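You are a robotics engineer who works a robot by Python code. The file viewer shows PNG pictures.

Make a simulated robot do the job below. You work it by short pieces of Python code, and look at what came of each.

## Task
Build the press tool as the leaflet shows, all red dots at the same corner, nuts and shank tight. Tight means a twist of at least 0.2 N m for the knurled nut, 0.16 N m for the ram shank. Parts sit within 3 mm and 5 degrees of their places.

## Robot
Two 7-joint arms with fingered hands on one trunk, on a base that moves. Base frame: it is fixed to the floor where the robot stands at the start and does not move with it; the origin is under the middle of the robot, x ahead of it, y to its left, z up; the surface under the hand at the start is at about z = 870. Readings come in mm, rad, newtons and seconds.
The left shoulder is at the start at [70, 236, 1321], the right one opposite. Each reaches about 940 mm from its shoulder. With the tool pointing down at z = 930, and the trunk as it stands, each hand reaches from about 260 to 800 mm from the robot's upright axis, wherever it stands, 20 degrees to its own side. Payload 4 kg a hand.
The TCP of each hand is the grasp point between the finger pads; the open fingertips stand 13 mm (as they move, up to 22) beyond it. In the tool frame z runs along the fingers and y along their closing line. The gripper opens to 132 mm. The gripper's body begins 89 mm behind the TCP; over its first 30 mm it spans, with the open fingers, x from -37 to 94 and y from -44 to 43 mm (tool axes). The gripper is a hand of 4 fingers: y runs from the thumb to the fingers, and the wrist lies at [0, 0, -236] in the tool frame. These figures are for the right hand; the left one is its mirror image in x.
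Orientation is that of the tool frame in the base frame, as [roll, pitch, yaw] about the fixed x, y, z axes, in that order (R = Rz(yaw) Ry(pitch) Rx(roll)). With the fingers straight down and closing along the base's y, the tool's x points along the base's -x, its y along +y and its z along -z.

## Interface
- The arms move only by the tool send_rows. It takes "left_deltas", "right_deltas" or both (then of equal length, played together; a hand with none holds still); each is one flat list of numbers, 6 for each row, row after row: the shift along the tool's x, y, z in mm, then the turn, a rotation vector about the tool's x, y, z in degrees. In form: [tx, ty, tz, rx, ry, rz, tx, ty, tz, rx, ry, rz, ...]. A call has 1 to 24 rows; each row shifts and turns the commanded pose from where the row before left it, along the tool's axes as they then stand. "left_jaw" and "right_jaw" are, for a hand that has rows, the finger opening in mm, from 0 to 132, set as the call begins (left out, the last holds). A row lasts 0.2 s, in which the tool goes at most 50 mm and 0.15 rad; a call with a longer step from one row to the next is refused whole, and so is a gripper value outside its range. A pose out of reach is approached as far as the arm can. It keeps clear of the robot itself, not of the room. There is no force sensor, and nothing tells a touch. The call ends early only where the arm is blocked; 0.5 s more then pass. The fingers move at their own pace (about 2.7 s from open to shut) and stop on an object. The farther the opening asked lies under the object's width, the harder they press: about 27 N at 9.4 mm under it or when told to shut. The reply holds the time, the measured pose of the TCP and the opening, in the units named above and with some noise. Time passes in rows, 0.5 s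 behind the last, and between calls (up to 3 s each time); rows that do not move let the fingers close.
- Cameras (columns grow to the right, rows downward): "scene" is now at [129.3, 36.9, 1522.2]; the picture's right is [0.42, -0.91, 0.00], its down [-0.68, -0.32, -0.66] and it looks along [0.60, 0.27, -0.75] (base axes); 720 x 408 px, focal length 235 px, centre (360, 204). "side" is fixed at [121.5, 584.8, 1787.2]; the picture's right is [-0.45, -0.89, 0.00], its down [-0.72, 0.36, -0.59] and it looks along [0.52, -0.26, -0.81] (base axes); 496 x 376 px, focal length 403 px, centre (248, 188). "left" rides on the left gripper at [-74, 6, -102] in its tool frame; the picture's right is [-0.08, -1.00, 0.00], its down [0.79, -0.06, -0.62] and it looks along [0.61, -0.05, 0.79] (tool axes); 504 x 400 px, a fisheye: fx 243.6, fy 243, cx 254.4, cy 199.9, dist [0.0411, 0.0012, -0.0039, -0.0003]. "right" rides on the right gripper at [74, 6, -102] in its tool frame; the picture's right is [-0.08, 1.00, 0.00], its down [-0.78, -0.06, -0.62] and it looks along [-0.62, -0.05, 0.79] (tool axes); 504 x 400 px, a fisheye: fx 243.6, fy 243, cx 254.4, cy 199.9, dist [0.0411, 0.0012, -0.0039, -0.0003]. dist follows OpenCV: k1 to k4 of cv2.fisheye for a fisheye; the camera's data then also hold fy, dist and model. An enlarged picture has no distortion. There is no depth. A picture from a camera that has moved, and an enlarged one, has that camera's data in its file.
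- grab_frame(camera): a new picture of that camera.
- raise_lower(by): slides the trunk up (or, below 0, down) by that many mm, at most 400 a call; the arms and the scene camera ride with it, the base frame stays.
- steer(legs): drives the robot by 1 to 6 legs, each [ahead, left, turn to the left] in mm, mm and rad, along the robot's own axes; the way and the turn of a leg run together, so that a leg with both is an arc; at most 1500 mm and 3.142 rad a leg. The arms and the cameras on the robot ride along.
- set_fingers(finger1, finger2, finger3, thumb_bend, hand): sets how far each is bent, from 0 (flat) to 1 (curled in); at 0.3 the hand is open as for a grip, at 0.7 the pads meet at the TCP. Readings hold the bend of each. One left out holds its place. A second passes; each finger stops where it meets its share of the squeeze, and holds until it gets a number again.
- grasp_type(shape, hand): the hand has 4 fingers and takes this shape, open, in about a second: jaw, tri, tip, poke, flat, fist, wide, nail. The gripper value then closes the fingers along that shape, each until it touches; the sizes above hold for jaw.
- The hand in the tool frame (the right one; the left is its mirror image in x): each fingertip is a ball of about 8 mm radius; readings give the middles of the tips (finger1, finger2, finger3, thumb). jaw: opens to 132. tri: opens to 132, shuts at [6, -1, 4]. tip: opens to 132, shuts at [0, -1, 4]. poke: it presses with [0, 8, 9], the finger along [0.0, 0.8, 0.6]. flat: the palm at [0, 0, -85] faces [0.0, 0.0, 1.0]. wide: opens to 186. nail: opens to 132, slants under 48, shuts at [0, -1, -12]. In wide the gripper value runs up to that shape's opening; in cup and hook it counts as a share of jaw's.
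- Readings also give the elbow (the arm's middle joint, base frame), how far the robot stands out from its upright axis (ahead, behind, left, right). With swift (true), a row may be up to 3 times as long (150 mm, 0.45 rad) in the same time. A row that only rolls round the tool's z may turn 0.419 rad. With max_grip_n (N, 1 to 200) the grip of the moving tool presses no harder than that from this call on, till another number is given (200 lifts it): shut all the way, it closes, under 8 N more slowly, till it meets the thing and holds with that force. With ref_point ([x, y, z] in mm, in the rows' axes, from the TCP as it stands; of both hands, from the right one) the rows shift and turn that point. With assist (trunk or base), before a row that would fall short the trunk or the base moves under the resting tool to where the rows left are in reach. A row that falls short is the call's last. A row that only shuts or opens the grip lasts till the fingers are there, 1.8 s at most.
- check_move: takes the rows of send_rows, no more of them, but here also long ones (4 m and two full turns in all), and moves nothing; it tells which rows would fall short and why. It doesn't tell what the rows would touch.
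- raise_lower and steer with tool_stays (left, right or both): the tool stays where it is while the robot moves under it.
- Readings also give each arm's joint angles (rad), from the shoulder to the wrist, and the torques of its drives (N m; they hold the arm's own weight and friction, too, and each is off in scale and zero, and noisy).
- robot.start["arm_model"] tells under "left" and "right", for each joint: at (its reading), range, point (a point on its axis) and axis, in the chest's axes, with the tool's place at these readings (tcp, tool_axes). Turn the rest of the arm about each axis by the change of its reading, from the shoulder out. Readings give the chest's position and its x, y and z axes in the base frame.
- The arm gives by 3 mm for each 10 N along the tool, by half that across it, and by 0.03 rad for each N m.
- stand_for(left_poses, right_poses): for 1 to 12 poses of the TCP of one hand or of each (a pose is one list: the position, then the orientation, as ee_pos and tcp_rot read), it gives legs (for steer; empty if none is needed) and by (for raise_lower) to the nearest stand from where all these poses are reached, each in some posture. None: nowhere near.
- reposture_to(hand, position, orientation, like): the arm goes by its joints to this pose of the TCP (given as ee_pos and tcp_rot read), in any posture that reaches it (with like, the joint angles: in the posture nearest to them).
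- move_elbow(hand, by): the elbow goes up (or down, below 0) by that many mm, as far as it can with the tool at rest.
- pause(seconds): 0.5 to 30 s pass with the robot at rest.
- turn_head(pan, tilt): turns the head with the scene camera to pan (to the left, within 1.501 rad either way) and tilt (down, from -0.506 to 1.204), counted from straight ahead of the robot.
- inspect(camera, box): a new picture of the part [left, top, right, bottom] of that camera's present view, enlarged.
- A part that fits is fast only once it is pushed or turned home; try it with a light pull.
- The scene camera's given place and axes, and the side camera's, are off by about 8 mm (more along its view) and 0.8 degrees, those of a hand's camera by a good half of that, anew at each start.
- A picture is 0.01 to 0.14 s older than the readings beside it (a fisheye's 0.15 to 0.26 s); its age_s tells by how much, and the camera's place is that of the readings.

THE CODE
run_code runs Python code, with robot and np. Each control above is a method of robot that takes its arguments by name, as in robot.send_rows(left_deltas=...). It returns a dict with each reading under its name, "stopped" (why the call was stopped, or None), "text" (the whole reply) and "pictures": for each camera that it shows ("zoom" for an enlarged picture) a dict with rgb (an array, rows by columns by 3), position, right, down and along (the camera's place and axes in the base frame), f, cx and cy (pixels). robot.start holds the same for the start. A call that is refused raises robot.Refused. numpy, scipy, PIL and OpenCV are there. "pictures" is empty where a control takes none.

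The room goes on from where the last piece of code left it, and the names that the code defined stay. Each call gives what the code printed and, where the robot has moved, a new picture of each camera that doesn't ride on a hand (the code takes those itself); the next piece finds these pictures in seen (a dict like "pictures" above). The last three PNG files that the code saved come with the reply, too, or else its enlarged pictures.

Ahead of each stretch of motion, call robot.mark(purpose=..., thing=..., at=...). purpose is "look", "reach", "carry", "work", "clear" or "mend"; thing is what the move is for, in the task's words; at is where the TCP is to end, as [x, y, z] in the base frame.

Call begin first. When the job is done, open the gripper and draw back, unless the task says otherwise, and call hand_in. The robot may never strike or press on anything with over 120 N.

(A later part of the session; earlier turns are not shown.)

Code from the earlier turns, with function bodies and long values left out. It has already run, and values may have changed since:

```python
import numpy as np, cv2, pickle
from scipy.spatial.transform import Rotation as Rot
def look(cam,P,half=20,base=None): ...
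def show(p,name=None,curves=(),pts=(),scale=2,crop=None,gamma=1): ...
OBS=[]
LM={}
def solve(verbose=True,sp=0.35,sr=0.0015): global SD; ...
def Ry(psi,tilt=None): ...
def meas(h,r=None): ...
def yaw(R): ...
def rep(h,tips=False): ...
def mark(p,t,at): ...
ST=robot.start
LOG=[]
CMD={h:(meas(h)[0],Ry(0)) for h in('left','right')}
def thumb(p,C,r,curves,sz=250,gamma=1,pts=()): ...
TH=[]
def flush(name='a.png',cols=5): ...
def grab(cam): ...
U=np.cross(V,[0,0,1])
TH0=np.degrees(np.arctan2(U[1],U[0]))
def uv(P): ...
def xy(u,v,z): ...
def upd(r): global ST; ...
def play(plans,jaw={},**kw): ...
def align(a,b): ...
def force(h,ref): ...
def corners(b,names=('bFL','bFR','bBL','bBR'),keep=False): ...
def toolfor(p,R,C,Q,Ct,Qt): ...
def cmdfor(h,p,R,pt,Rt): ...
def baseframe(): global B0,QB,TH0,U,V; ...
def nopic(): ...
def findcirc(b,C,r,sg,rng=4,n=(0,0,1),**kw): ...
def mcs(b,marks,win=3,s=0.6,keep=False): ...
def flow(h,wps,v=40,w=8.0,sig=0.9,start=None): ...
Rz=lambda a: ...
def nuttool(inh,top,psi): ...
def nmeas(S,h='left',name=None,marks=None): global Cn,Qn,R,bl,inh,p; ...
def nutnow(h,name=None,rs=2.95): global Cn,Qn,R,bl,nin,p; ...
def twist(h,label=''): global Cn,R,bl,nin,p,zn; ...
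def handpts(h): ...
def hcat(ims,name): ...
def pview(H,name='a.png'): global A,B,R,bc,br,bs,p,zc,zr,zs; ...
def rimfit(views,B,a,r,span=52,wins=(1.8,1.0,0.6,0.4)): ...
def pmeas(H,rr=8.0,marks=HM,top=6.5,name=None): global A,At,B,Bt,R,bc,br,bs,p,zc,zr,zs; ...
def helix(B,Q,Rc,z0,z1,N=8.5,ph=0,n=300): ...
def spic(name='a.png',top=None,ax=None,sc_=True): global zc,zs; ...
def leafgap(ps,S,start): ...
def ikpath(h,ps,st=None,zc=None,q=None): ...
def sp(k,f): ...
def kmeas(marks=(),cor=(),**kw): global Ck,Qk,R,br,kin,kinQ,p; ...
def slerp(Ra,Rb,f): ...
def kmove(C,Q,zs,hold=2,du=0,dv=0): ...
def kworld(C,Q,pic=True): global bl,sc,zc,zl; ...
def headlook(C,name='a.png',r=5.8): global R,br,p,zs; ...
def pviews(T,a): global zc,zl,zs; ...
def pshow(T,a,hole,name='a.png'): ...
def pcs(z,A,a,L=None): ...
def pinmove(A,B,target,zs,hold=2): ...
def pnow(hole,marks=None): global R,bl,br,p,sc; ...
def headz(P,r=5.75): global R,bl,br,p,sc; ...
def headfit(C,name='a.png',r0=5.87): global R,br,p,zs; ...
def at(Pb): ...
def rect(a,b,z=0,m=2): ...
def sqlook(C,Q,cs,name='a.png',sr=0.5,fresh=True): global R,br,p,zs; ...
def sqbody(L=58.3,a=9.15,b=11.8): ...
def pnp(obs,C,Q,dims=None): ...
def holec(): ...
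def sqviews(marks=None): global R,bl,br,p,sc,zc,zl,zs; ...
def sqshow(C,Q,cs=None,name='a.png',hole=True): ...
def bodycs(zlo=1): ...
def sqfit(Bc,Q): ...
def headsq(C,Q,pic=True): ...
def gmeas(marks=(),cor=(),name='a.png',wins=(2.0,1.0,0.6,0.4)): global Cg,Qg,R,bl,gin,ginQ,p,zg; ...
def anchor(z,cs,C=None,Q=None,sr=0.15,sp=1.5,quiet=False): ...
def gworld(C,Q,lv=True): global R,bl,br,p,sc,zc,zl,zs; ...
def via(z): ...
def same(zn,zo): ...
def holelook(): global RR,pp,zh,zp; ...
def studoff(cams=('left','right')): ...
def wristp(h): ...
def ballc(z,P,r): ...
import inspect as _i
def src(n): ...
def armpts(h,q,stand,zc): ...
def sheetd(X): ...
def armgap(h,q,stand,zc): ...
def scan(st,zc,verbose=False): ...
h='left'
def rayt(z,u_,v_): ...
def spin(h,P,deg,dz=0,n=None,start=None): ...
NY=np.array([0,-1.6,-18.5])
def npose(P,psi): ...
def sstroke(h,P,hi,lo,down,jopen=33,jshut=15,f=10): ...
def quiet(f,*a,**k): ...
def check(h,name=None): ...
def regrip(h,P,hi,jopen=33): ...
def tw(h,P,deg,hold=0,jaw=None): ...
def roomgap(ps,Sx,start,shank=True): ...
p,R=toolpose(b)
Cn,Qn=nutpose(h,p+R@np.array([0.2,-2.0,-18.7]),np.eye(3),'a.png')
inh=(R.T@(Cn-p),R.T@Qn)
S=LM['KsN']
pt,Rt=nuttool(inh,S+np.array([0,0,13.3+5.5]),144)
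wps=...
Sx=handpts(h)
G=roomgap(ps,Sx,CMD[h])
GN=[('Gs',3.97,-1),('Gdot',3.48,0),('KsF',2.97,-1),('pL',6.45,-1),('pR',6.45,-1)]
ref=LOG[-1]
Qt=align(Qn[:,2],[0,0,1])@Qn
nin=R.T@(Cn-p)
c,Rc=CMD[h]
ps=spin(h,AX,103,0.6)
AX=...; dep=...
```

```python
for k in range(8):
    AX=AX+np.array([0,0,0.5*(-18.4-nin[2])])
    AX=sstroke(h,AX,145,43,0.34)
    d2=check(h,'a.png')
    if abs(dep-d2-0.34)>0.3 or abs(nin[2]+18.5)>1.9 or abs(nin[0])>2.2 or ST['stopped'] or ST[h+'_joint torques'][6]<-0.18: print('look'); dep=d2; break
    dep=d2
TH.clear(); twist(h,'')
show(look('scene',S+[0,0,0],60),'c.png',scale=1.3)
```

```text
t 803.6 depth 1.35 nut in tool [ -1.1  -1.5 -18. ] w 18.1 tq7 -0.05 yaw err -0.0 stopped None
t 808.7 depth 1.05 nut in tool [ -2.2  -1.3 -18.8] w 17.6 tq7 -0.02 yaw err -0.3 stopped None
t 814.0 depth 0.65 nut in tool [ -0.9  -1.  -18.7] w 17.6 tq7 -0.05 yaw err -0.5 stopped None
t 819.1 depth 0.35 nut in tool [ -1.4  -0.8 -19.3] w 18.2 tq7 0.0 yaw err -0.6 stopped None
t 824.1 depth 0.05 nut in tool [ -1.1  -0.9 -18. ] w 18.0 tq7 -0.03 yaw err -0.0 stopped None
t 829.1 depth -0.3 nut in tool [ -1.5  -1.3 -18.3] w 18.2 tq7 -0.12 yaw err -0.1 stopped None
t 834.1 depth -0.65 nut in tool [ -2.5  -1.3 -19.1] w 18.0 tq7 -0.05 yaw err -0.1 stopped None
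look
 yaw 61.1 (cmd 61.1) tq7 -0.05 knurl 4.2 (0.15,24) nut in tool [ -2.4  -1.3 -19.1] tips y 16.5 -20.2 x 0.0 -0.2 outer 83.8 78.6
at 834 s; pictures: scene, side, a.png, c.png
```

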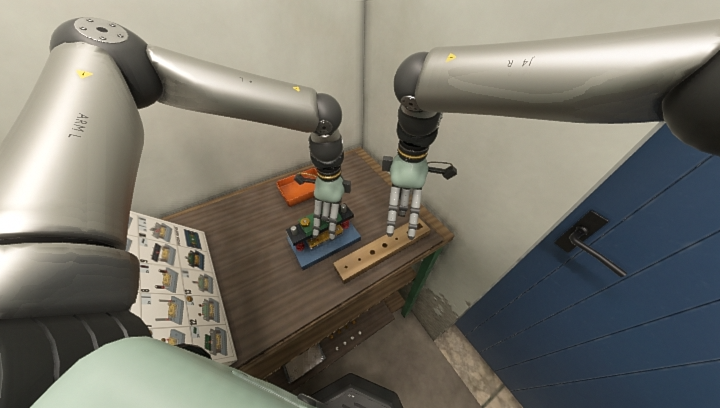

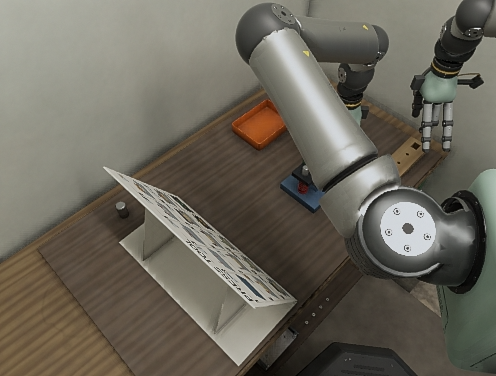

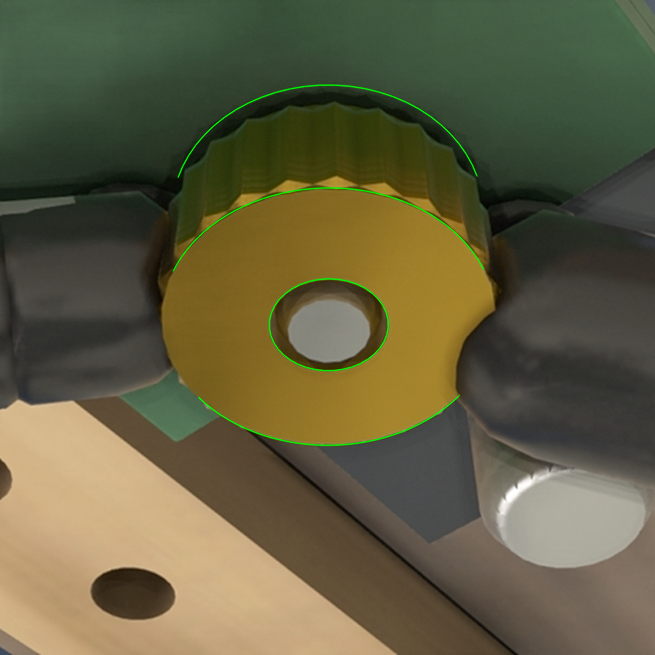

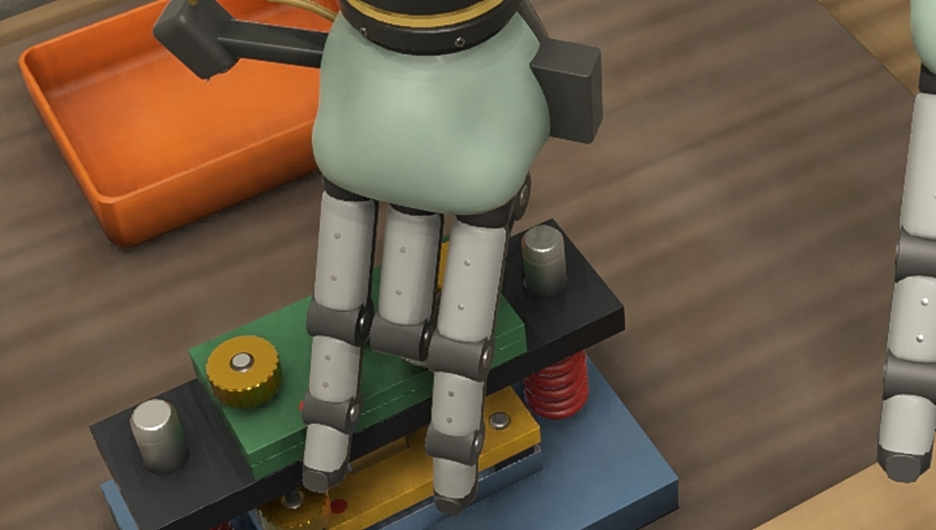

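```python
rep(h); print('nut by camera',np.round(uv(Cn),2),'AX',np.round(uv(AX),2))
AX=AX+np.array([0,0,0.5*(-18.4-nin[2])])
AX=sstroke(h,AX,145,50,0.32,f=200); dep=check(h,'a.png'); rep(h); twist(h,'')
print('nut by camera',np.round(uv(Cn),2),'AX',np.round(uv(AX),2))
```

```text
left t 834.1 pos [662.1  43.3 990.7] yaw 61.00 tilt [0.18 0.2 ] | meas-cmd [ 2.52 -0.84 -3.2 ] [ 0.18  0.2  -0.1 ] | w 18.0 q [ 1.97  0.66 -2.22  1.78 -1.13  0.22 -0.43]
nut by camera [   3.83  -43.09 1009.81] AX [   0.11  -43.32 1012.4 ]
t 839.1 depth -1.0 nut in tool [ -1.6  -1.2 -18.5] w 17.6 tq7 -0.02 yaw err -0.3 stopped None
left t 839.1 pos [662.5  44.6 991.9] yaw 67.81 tilt [-0.07 -0.01] | meas-cmd [ 3.    0.64 -2.03] [-0.07 -0.01 -0.28] | w 17.6 q [ 1.96  0.67 -2.2   1.78 -1.13  0.21 -0.31]
 yaw 67.8 (cmd 68.1) tq7 -0.02 knurl 14.2 (0.14,24) nut in tool [ -1.6  -1.2 -18.5] tips y 16.4 -20.9 x -0.6 0.0 outer 78.8 77.9
nut by camera [   3.89  -42.21 1010.41] AX [   0.11  -43.32 1012.43]
at 839 s; pictures: scene, side, a.png
```

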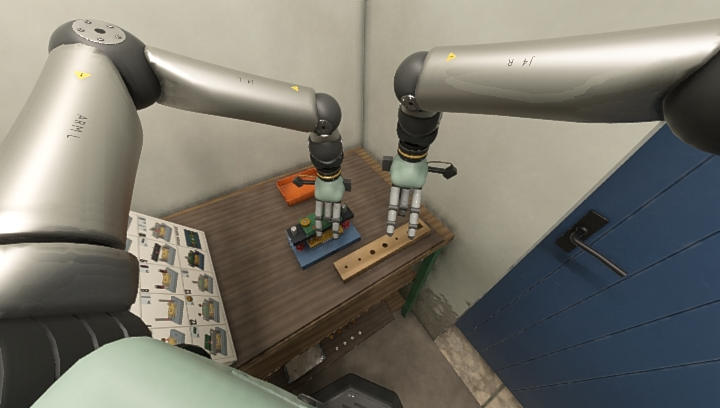

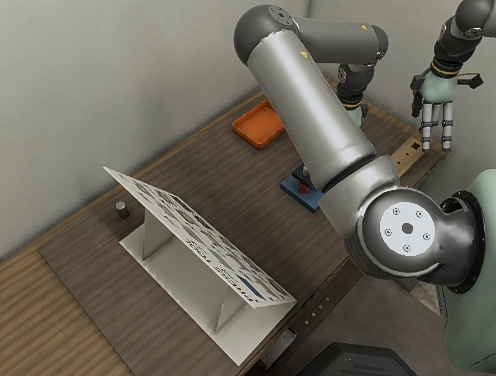

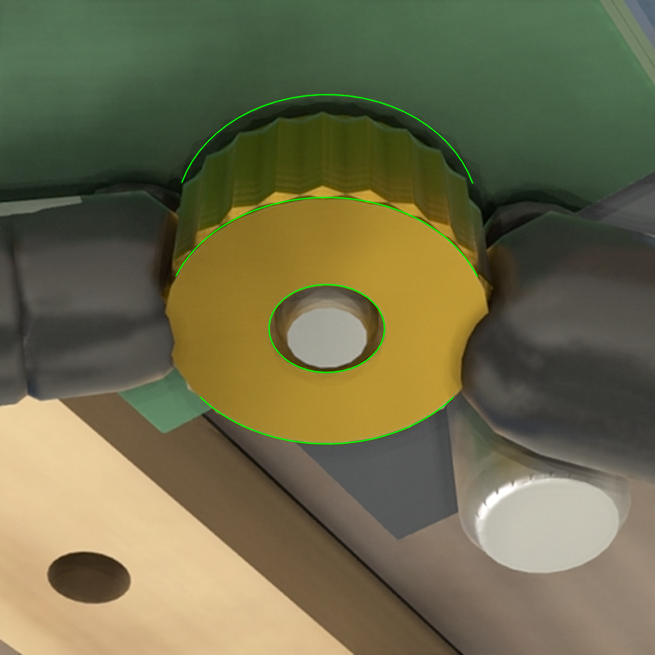

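```python
br=grab('right'); TH.clear()
for nm,r_,sg in [('pL',6.45,-1),('pR',6.45,-1),('Gs',3.97,-1),('Gdot',3.48,0),('p1',3,1),('p2',3,1)]:
    try:
        res=findcirc(br,LM[nm],r_,sg,rng=6); z_,C2=res[0],res[1]; print(nm,np.round(uv(LM[nm]),1),np.round(QB.T@(C2-LM[nm]),2),np.round(res[2:],2))
    except Exception as e: print(nm,'err',e)
for k in ['bFL','bFR','bBL','bBR','rFL','rBL']: print(k,np.round(uv(LM[k]),1))
for k in ['bFL','bFR','rFL','rBL']:
    for cam in ('right','scene'):
        z_=look(cam,LM[k],14); thumb(z_,LM[k],12,[],sz=250,pts=[LM[k]])
flush('a.png',cols=4)
show(look('right',xy(0,0,960),130),'b.png',scale=1.6,pts=[LM[k] for k in ['bFL','bFR','bBR','pL','pR','Gs','Gdot']])
```

```text
pL [  -0.    78.  1005.4] [-3.64  7.31  0.  ] [6.27 0.41]
pR [  -0.   -78.2 1005.5] [7.39 1.39 0.  ] [6.76 0.53]
Gs [   0.4    0.3 1010.4] [7.32 2.05 0.  ] [3.94 1.  ]
Gdot [-19.6  28.2 996.8] [ 1.52 -5.31  0.  ] [2.87 0.48]
p1 [-128.5  -97.3 1004.1] [ 6.27 -0.72  0.  ] [2.94 0.52]
p2 [-128.6 -142.3 1004.1] [8.1  3.57 0.  ] [2.81 0.56]
bFL [-59.9  99.9 906.3]
bFR [ -59.7 -100.   906.3]
bBL [ 59.9 100.  906.2]
bBR [  60.1 -100.1  906.2]
rFL [-158.8   18.2  912.5]
rBL [-98.9  18.1 912.5]
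Traceback (most recent call last):
  File "code355", line 10, in <module>
    flush('a.png',cols=4)
    ~~~~~^^^^^^^^^^^^^^^^
ValueError: max() iterable argument is empty
at 839 s; pictures: 3136_zoom.png, 3138_zoom.png, 3140_zoom.png
```

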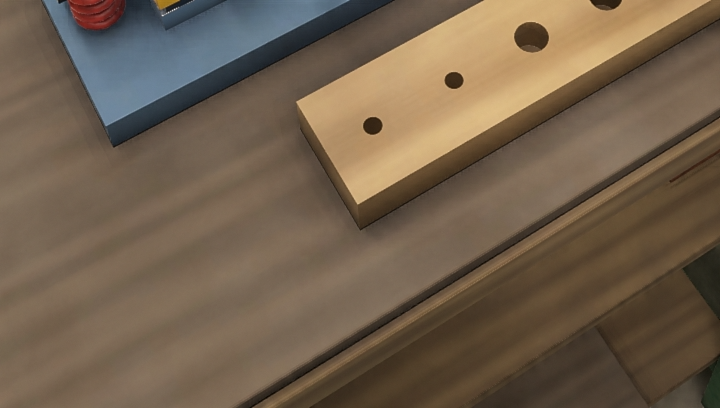

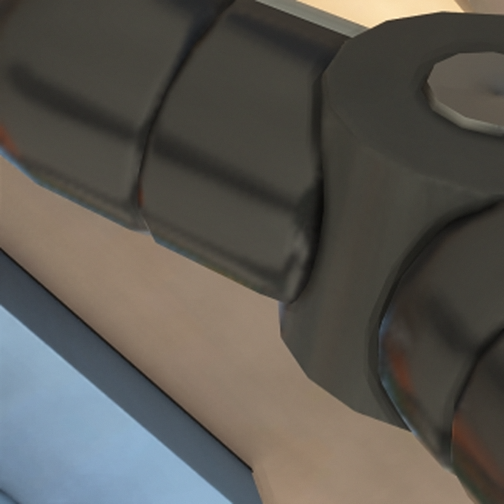

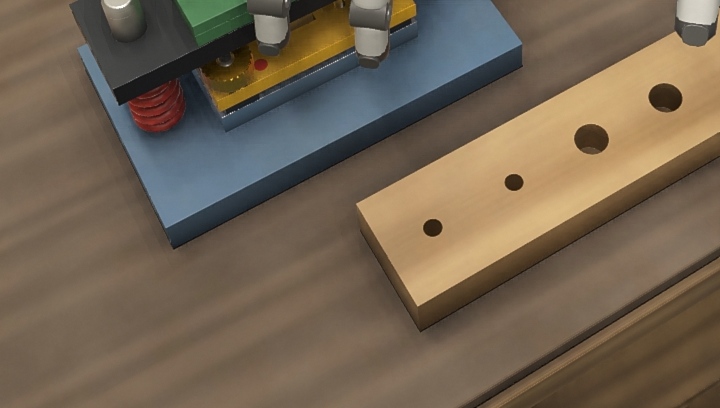

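```python
K=['bFL','bFR','bBR','bBL','rFL','rBL','pL','pR','Gs','Gdot','Ydot','KsF']
zs=look('scene',xy(-50,0,930),120); show(zs,'a.png',scale=1.8,pts=[LM[k] for k in K])
zr=look('right',xy(0,-30,960),110); show(zr,'b.png',scale=2,pts=[LM[k] for k in K])
zl=grab('left'); show(zl,'c.png',scale=2,pts=[LM[k] for k in K])
```

```text
at 839 s; pictures: a.png, b.png, c.png
```

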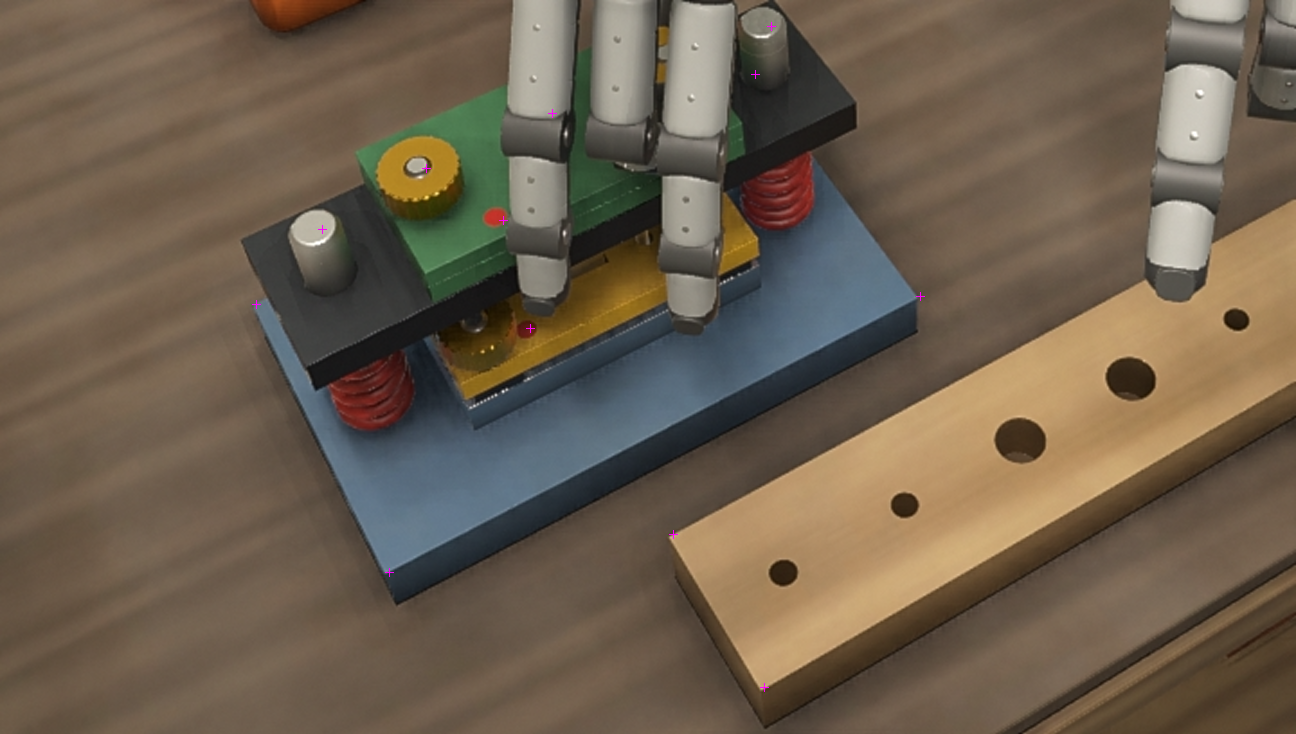

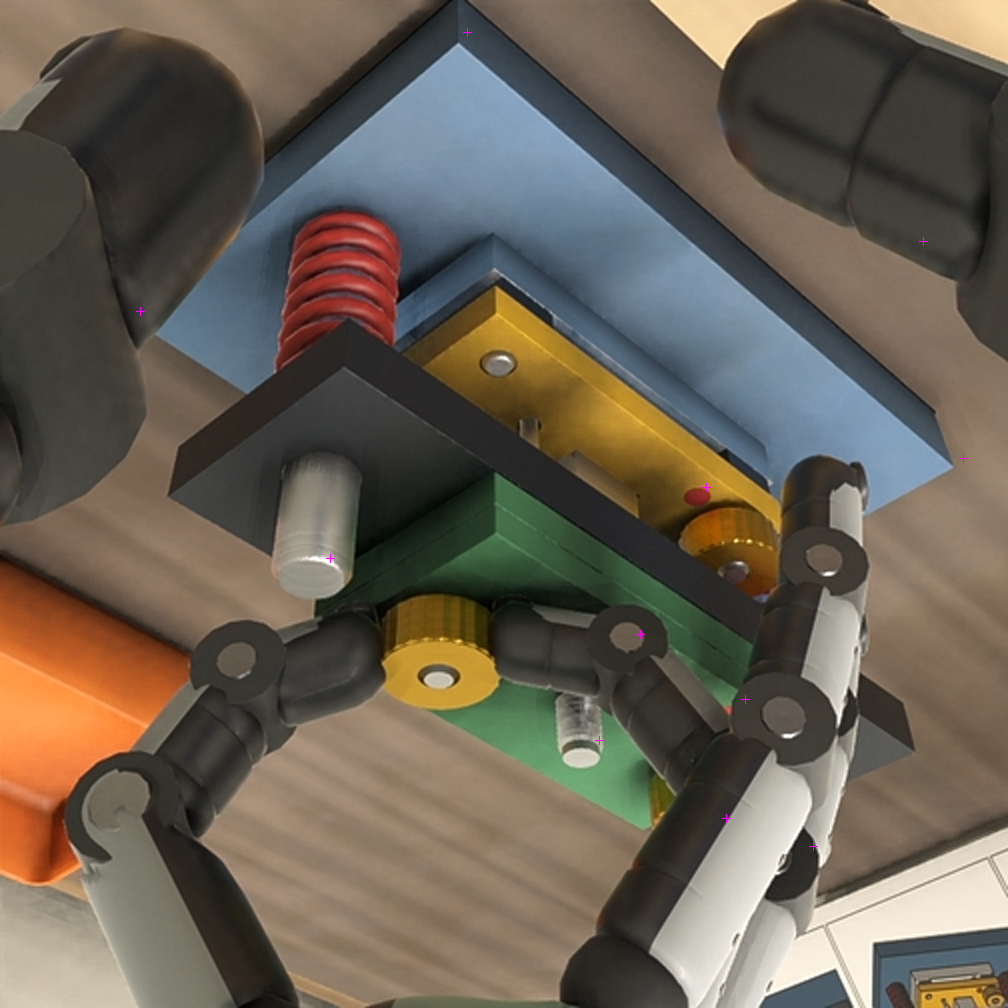

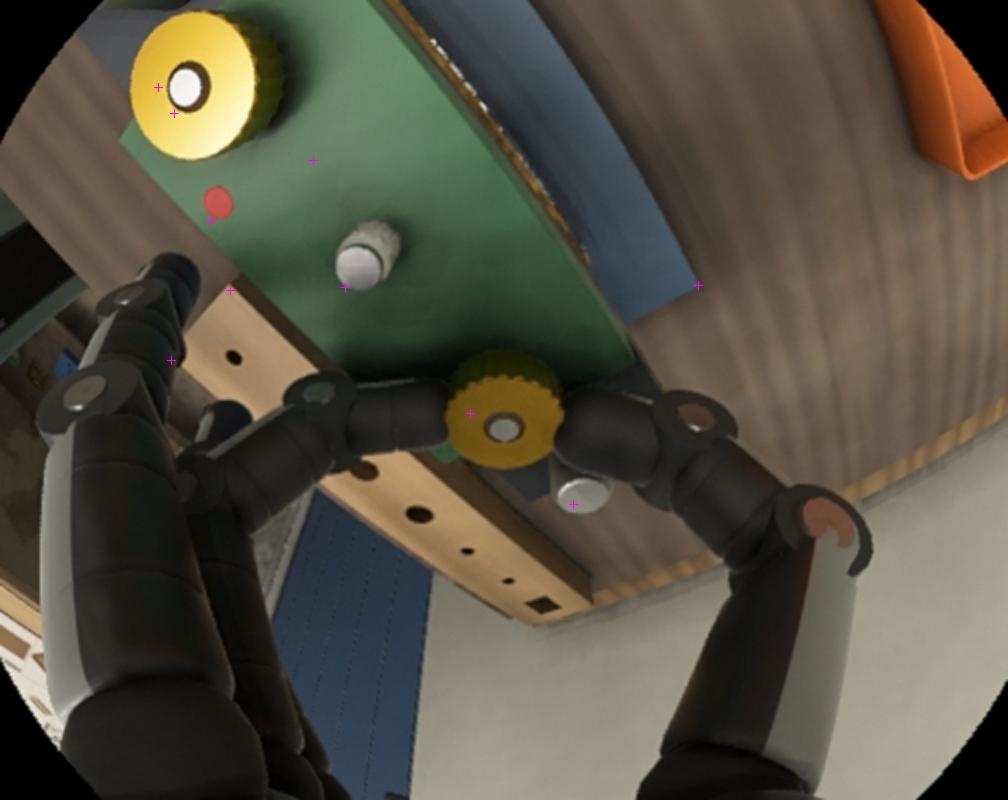

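```python
for r in LOG[-36:]:
    P=np.array(r['left_ee_pos']); Q=Rot.from_euler('xyz',r['left_tcp_rot']).as_matrix()
    print(r['time_s'],'w',r['left_gripper_width'],'psi %.0f'%((yaw(Q)-TH0)%360),'axis uv',np.round(uv(P+Q@NY),1),'base',r['robot x, y, heading'],'chest',r['chest position'],'tq',r['left_joint torques'][3:])
nopic()
```

```text
756.6 w 34.8 psi 151 axis uv [320.7 395.2 898.3] base [82.4, 133.4, -0.584] chest [85.5, 133.6, 1323.1] tq [-2.55, 0.11, 0.07, 0.05]
757.1 w 34.8 psi 151 axis uv [320.7 395.2 898.3] base [82.4, 133.4, -0.584] chest [85.5, 133.7, 1323.1] tq [-3.05, 0.04, -0.02, 0.05]
758.8 w 20.3 psi 151 axis uv [321.1 393.1 899. ] base [82.4, 133.4, -0.584] chest [85.1, 133.3, 1323.2] tq [-3.44, -0.04, -0.83, 0.01]
760.1 w 20.3 psi 151 axis uv [322.5 394.7 927. ] base [82.4, 133.4, -0.584] chest [85.6, 133.7, 1323.1] tq [-1.52, -0.08, -0.08, -0.02]
765.3 w 20.3 psi 144 axis uv [   0.7  -41.7 1028.7] base [82.4, 133.4, -0.584] chest [85.6, 131.8, 1325.2] tq [-1.01, 0.08, -0.05, -0.11]
765.8 w 20.3 psi 144 axis uv [   0.8  -41.7 1028.6] base [82.4, 133.4, -0.584] chest [85.6, 131.8, 1325.2] tq [-0.97, -0.07, 0.08, -0.02]
767.3 w 20.3 psi 144 axis uv [   0.5  -42.2 1014.7] base [82.4, 133.4, -0.584] chest [85.5, 131.9, 1325.2] tq [-1.03, 0.2, -0.12, 0.03]
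768.9 w 18.5 psi 41 axis uv [   1.6  -42.3 1014.3] base [82.4, 133.4, -0.584] chest [85.2, 133.1, 1323.8] tq [-1.93, -0.18, -0.16, 0.01]
771.6 w 32.8 psi 145 axis uv [  -0.5  -42.7 1014.6] base [82.4, 133.4, -0.584] chest [83.3, 132.4, 1325.5] tq [-1.19, 0.14, -0.07, -0.02]
774.1 w 17.2 psi 43 axis uv [   0.6  -43.6 1014.6] base [82.4, 133.4, -0.584] chest [85.7, 132.1, 1323.6] tq [-1.21, 0.25, -0.3, 0.07]
776.6 w 32.9 psi 145 axis uv [   0.3  -45.4 1014.2] base [82.4, 133.4, -0.584] chest [83.7, 133.5, 1322.4] tq [-1.29, 0.18, 0.04, -0.04]
778.9 w 18.2 psi 43 axis uv [   0.3  -42.7 1014.3] base [82.4, 133.4, -0.584] chest [85.1, 132.9, 1323.2] tq [-0.72, 0.13, -0.24, 0.04]
781.4 w 34.0 psi 145 axis uv [   1.1  -43.3 1013.3] base [82.4, 133.4, -0.584] chest [85.5, 132.9, 1323.1] tq [-0.75, -0.02, 0.1, 0.0]
783.9 w 17.5 psi 43 axis uv [  -0.1  -43.6 1014. ] base [82.4, 133.4, -0.584] chest [85.4, 132.8, 1325.8] tq [-2.06, -0.16, -0.72, -0.04]
786.4 w 33.6 psi 145 axis uv [   0.1  -43.4 1013.9] base [82.4, 133.4, -0.584] chest [85.6, 132.6, 1326.1] tq [-0.51, 0.12, -0.07, -0.01]
788.8 w 17.6 psi 43 axis uv [   1.2  -43.  1013.5] base [82.4, 133.4, -0.584] chest [85.2, 132.4, 1326.0] tq [-2.07, -0.49, -0.49, -0.01]
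791.3 w 33.3 psi 145 axis uv [   1.5  -43.1 1013.9] base [82.4, 133.4, -0.584] chest [85.4, 132.5, 1325.9] tq [-0.47, 0.13, -0.08, 0.02]
793.6 w 17.7 psi 43 axis uv [   0.   -43.9 1013.1] base [82.4, 133.4, -0.584] chest [84.8, 131.3, 1324.4] tq [-1.48, -0.94, -0.31, -0.02]
796.1 w 32.9 psi 145 axis uv [   2.   -42.6 1013.6] base [82.4, 133.4, -0.584] chest [84.8, 133.1, 1323.3] tq [-0.71, 0.15, 0.04, -0.07]
798.6 w 17.4 psi 43 axis uv [   2.1  -43.1 1012.2] base [82.4, 133.4, -0.584] chest [84.8, 132.2, 1325.2] tq [-1.66, -0.64, -0.48, -0.01]
801.1 w 33.2 psi 145 axis uv [   3.5  -42.4 1015.3] base [82.4, 133.4, -0.584] chest [86.2, 132.9, 1325.1] tq [-1.48, 0.08, -0.01, -0.03]
803.6 w 18.1 psi 43 axis uv [   0.6  -44.4 1012.3] base [82.4, 133.4, -0.584] chest [84.6, 131.6, 1327.1] tq [-1.3, -0.93, -0.45, -0.05]
806.2 w 33.6 psi 145 axis uv [   2.8  -43.5 1013.7] base [82.4, 133.4, -0.584] chest [84.7, 133.3, 1324.2] tq [-0.71, -0.03, 0.11, -0.09]
808.7 w 17.6 psi 43 axis uv [   1.4  -44.3 1011.6] base [82.3, 133.3, -0.584] chest [84.3, 131.6, 1324.5] tq [-0.77, -1.46, -0.28, -0.02]
811.3 w 33.2 psi 145 axis uv [   3.6  -42.9 1011.4] base [82.4, 133.4, -0.584] chest [85.4, 132.4, 1325.6] tq [-0.9, 0.01, 0.13, 0.06]
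814.0 w 17.6 psi 42 axis uv [   2.6  -45.1 1011.7] base [82.4, 133.4, -0.584] chest [85.6, 131.0, 1323.2] tq [-1.9, -1.24, -0.25, -0.05]
816.6 w 33.4 psi 145 axis uv [   2.6  -42.7 1011. ] base [82.4, 133.4, -0.584] chest [85.6, 131.5, 1325.6] tq [-0.2, 0.18, -0.12, 0.03]
819.1 w 18.2 psi 42 axis uv [   2.6  -44.  1011.4] base [82.4, 133.4, -0.584] chest [84.7, 132.3, 1323.8] tq [-1.94, -0.81, -0.44, 0.0]
821.6 w 33.5 psi 145 axis uv [   3.6  -43.9 1011.3] base [82.4, 133.4, -0.584] chest [85.6, 132.7, 1322.6] tq [-0.81, -0.07, 0.05, -0.04]
824.1 w 18.0 psi 43 axis uv [   2.7  -44.2 1011.9] base [82.4, 133.4, -0.584] chest [84.1, 133.1, 1323.6] tq [-2.0, -0.84, -0.51, -0.03]
826.6 w 34.1 psi 145 axis uv [   3.4  -43.7 1010.8] base [82.4, 133.4, -0.584] chest [84.2, 133.2, 1323.1] tq [-0.78, -0.06, 0.08, -0.04]
829.1 w 18.2 psi 43 axis uv [   2.1  -44.8 1011.1] base [82.4, 133.4, -0.584] chest [83.9, 133.1, 1324.0] tq [-2.64, -0.55, -0.6, -0.12]
831.6 w 34.3 psi 145 axis uv [   4.3  -43.4 1009.9] base [82.4, 133.4, -0.584] chest [84.7, 131.6, 1325.0] tq [-1.09, -0.07, 0.17, -0.12]
834.1 w 18.0 psi 43 axis uv [   2.3  -45.  1009.2] base [82.3, 133.4, -0.584] chest [83.9, 132.6, 1322.9] tq [-1.69, -1.46, -0.51, -0.05]
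836.5 w 33.4 psi 145 axis uv [   4.3  -43.1 1009.7] base [82.4, 133.4, -0.584] chest [85.6, 133.1, 1324.1] tq [-0.63, 0.11, 0.08, -0.07]
839.1 w 17.6 psi 50 axis uv [   3.2  -43.6 1010.4] base [82.3, 133.4, -0.584] chest [85.5, 131.5, 1321.5] tq [-1.95, -1.5, -0.4, -0.02]
at 839 s; pictures: n.png
```

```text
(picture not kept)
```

```python
AX=AX-4.0*np.r_[U[:2],0]
regrip(h,AX,145); rep(h)
P,Q=meas(h); print('axis',np.round(uv(P+Q@NY),1))
nin=Q.T@(S+np.array([0,0,-1.0])-P); dep=check(h,'a.png'); print('nut by camera',np.round(uv(Cn),2))
zl=grab('left'); show(zl,'c.png',scale=2,pts=[LM[k] for k in K])
zs=look('scene',xy(-50,0,930),120); show(zs,'b.png',scale=1.8,pts=[LM[k] for k in K])
```

```text
left t 841.6 pos [661.2  43.  991. ] yaw 163.50 tilt [-0.09  0.21] | meas-cmd [ 4.49  2.41 -2.93] [-0.09  0.21  0.4 ] | w 34.0 q [ 1.83  0.72 -2.    1.76 -1.28  0.14  1.31]
axis [   1.2  -42.4 1009.5]
t 841.6 depth -1.0 nut in tool [  1.3  -2.8 -19.2] w 34.0 tq7 -0.03 yaw err 0.4 stopped None
nut by camera [   2.9   -42.15 1010.17]
at 842 s; pictures: scene, side, a.png, c.png, b.png
```

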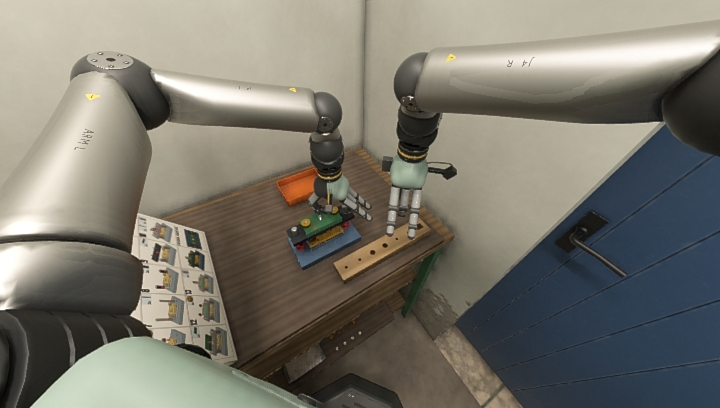

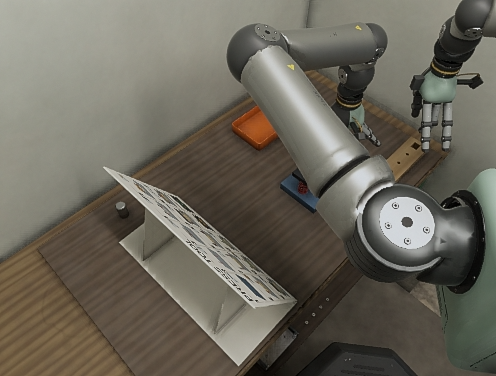

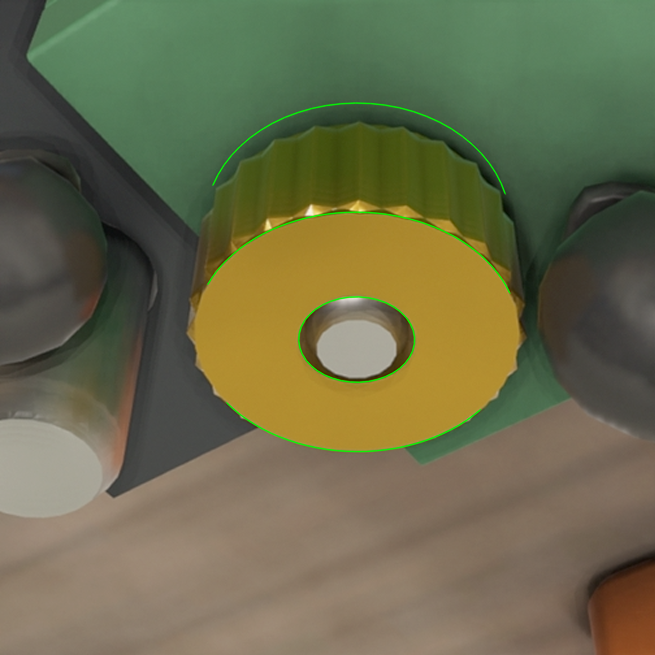

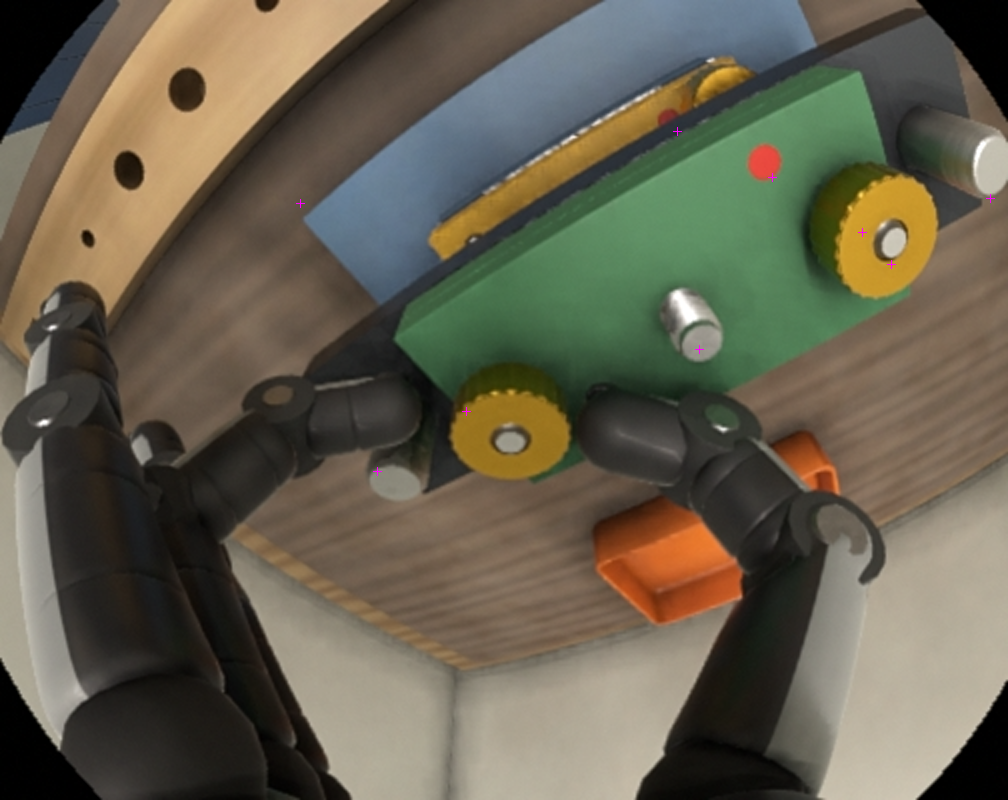

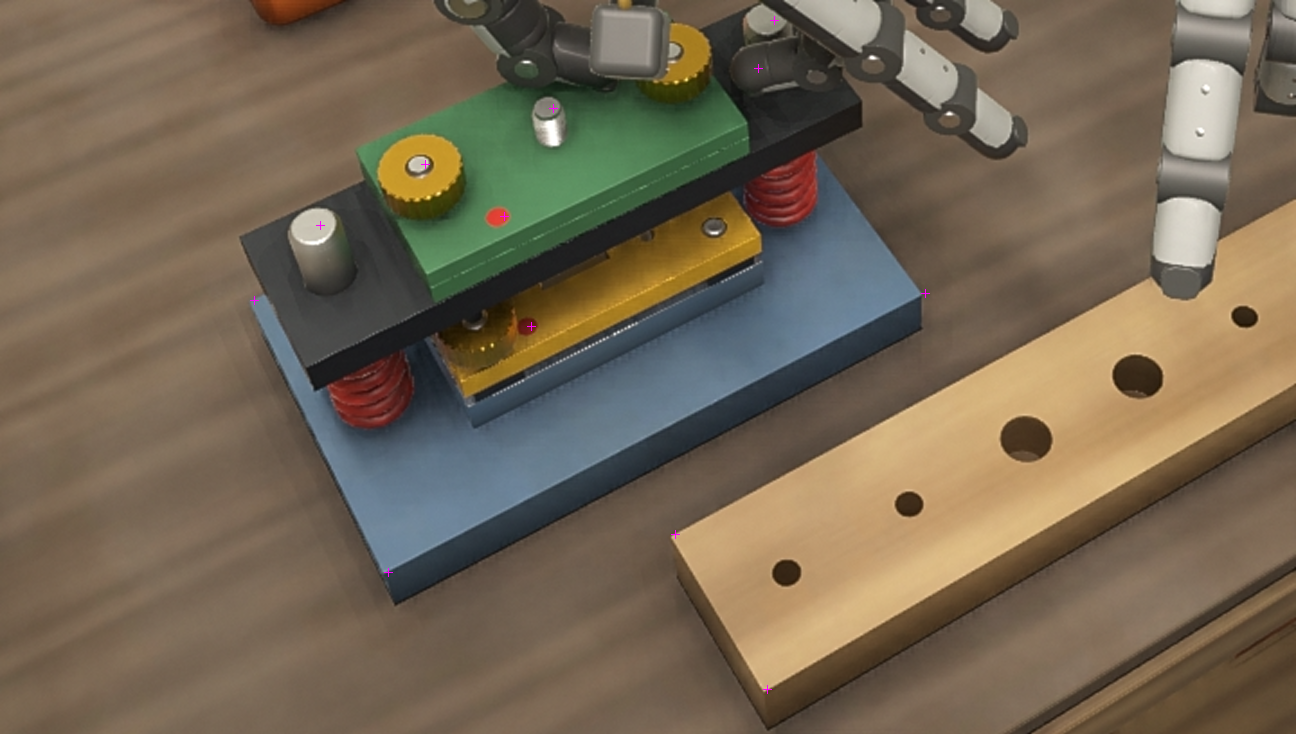

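```python
upd(robot.pause(seconds=0.5))
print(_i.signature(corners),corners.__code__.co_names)
def topmeas(tag,cams=('left','right','scene'),names=('pL','pR','Gs','Gdot','KsF','KsN'),shift=(1.5,0.5)):
    RS={'pL':(6.45,-1),'pR':(6.45,-1),'Gs':(3.97,-1),'Gdot':(3.48,0),'KsF':(2.97,-1),'KsN':(2.97,-1)}
    for n in names: LM[n+tag]=LM[n]+QB@np.array([shift[0],shift[1],0.])
    mk=[(n+tag,)+RS[n] for n in names]
    for it in range(2):
        for cam in cams:
            b=grab(cam); mcs(b,mk+[('Ydot',3.48,0)],win=4,keep=(it==1)); corners(b,('bFL','bFR','bBL','bBR','rFL','rBL'))
        solve(verbose=False)
        break
    for n in names:
        if n+tag in LM: print(n,np.round(QB.T@(LM[n+tag]-LM[n]),2),[o['cam'] for o in OBS if o['n']==n+tag])
topmeas('2'); nopic()
```

```text
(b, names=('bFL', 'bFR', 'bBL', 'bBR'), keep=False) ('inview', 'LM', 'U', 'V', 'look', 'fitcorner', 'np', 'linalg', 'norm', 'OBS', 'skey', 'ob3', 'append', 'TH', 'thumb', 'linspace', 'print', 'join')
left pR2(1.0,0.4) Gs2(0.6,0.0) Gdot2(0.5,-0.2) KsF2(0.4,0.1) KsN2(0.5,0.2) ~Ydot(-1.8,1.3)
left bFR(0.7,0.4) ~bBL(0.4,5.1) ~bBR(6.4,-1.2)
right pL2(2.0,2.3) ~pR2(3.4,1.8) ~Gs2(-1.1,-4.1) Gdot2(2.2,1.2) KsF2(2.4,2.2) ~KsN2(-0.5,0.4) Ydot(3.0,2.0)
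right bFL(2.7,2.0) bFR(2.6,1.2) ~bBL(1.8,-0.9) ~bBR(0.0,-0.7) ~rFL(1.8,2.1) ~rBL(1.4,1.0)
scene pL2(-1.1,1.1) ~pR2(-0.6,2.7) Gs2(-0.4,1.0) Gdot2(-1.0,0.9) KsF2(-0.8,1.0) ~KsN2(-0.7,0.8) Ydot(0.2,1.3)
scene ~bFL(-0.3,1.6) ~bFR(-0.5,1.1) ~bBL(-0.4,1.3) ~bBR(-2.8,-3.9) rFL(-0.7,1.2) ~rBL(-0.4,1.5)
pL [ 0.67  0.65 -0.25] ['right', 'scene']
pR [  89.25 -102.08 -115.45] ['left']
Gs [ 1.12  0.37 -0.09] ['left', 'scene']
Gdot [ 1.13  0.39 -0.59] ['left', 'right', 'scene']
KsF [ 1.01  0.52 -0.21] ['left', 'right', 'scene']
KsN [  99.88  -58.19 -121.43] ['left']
at 842 s; pictures: scene, side, n.png
```

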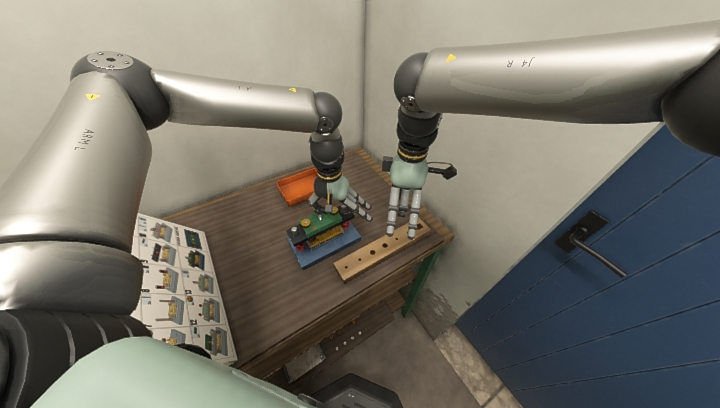

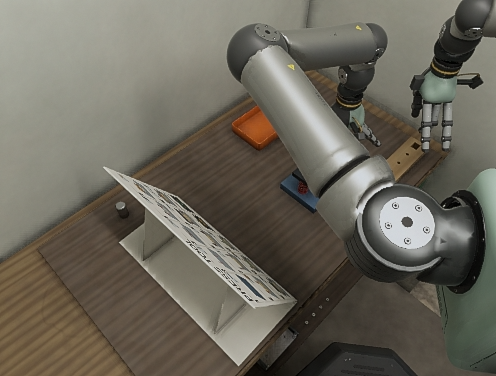

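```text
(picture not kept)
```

```python
OBS[:]=[o for o in OBS if o['n'] not in('pR2','KsN2')]
for n in('pR2','KsN2'): LM.pop(n,None)
solve(verbose=False)
dep=check(h,'a.png'); print('nut by camera',np.round(uv(Cn),2))
c,Rc=CMD[h]; AX=c+Rc@nin-0.7*np.r_[U[:2],0]; print(np.round(uv(AX),1))
CMDold=CMD[h]
def tw(h,P,deg,hold=0,jaw=None):
    a=yaw(CMD[h][1])-TH0; n=int(np.ceil(deg/25.5))
    play({h:[npose(P,a)]*hold+[npose(P,a-deg*k/n) for k in range(1,n+1)]},{} if jaw is None else {h:jaw},swift=True,max_grip_n=200)
    t7=ST[h+'_joint torques'][6]; twist(h,'psi %.0f'%(yaw(CMD[h][1])-TH0)); return t7
TH.clear()
t7=tw(h,AX,64,hold=3,jaw=12); rep(h)
while t7>-0.3 and yaw(CMD[h][1])-TH0>55 and abs(nin[0])<2.5:
    t7=tw(h,AX,min(16,yaw(CMD[h][1])-TH0-49))
dep=check(h,'a.png'); rep(h)
```

```text
t 842.1 depth -1.0 nut in tool [  1.4  -2.2 -19.1] w 34.0 tq7 -0.07 yaw err 0.2 stopped None
nut by camera [   1.85  -42.77 1009.88]
[  -3.1  -43.6 1013.1]
psi 81 yaw 98.6 (cmd 99.1) tq7 -0.07 knurl 7.3 (0.14,24) nut in tool [  0.4  -1.6 -19.1] tips y 16.0 -18.9 x -0.1 -0.4 outer 84.9 86.0
left t 843.8 pos [660.1  43.7 992.7] yaw 98.64 tilt [0.16 0.12] | meas-cmd [ 3.64  1.85 -1.86] [ 0.16  0.12 -0.46] | w 17.7 q [ 1.92  0.68 -2.15  1.78 -1.17  0.19  0.22]
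psi 65 yaw 83.3 (cmd 83.1) tq7 -0.14 knurl 8.7 (0.12,24) nut in tool [ -0.2  -1.2 -19.1] tips y 16.0 -18.9 x -0.1 -0.4 outer 83.4 89.8
psi 49 yaw 67.4 (cmd 67.1) tq7 -0.20 knurl 11.3 (0.11,24) nut in tool [ -0.3  -0.9 -19.1] tips y 16.0 -18.9 x -0.1 -0.4 outer 83.4 89.8
t 845.3 depth -1.35 nut in tool [  1.2  -1.  -17.5] w 17.4 tq7 -0.2 yaw err 0.3 stopped None
left t 845.3 pos [660.5  44.2 992.5] yaw 67.36 tilt [0.15 0.22] | meas-cmd [ 3.94  1.47 -2.06] [0.15 0.22 0.26] | w 17.4 q [ 1.94  0.68 -2.17  1.78 -1.16  0.2  -0.32]
at 845 s; pictures: scene, side, a.png
```

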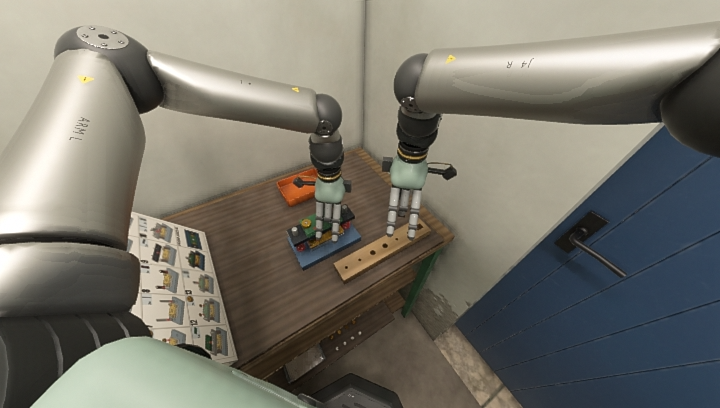

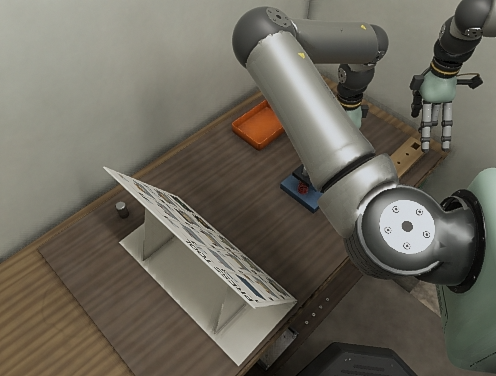

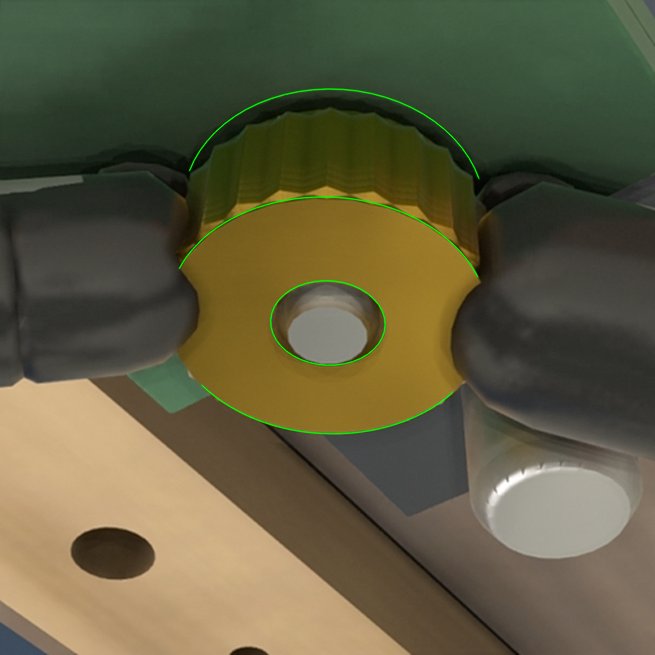

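```python
AX=AX-[0,0,0.7]
regrip(h,AX,115); upd(robot.pause(seconds=0.5))
nin=np.array([0,-1.6,-18.5]); dep=check(h,'a.png'); twist(h,'open'); print('nut by camera',np.round(uv(Cn),2))
c,Rc=CMD[h]; AX=c+Rc@nin; TH.clear()
t7=tw(h,AX,20,hold=3,jaw=10)
k=0
while t7>-0.31 and k<3 and abs(nin[0])<2.0:
    t7=tw(h,AX,11); k+=1
rep(h); flush('b.png')
```

```text
t 848.2 depth -1.15 nut in tool [  0.4  -1.5 -18.3] w 34.1 tq7 -0.03 yaw err 0.0 stopped None
open yaw 133.1 (cmd 133.1) tq7 -0.03 knurl 13.6 (0.13,24) nut in tool [  0.4  -1.5 -18.3] tips y 25.5 -26.9 x 0.5 -0.5 outer 102.7 101.7
nut by camera [   1.72  -43.8  1009.77]
psi 95 yaw 113.4 (cmd 113.1) tq7 -0.27 knurl 9.4 (0.13,24) nut in tool [  0.4  -1.4 -18.3] tips y 15.5 -17.6 x 0.4 -0.2 outer 82.9 83.5
psi 84 yaw 102.4 (cmd 102.1) tq7 -0.26 knurl 4.8 (0.13,24) nut in tool [  0.9  -1.2 -18.3] tips y 15.8 -17.6 x 0.4 -0.2 outer 78.0 77.6
psi 73 yaw 91.0 (cmd 91.1) tq7 -0.08 knurl 6.8 (0.15,24) nut in tool [ -3.6  -0.9 -18.3] tips y 15.3 -17.6 x 0.1 -0.2 outer 78.0 77.0
left t 851.6 pos [661.7  39.4 991.9] yaw 90.96 tilt [-0.06  0.03] | meas-cmd [ 5.06 -2.32 -1.73] [-0.06  0.03 -0.14] | w 16.2 q [ 1.9   0.69 -2.12  1.77 -1.19  0.18  0.08]
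at 852 s; pictures: scene, side, a.png, b.png
```

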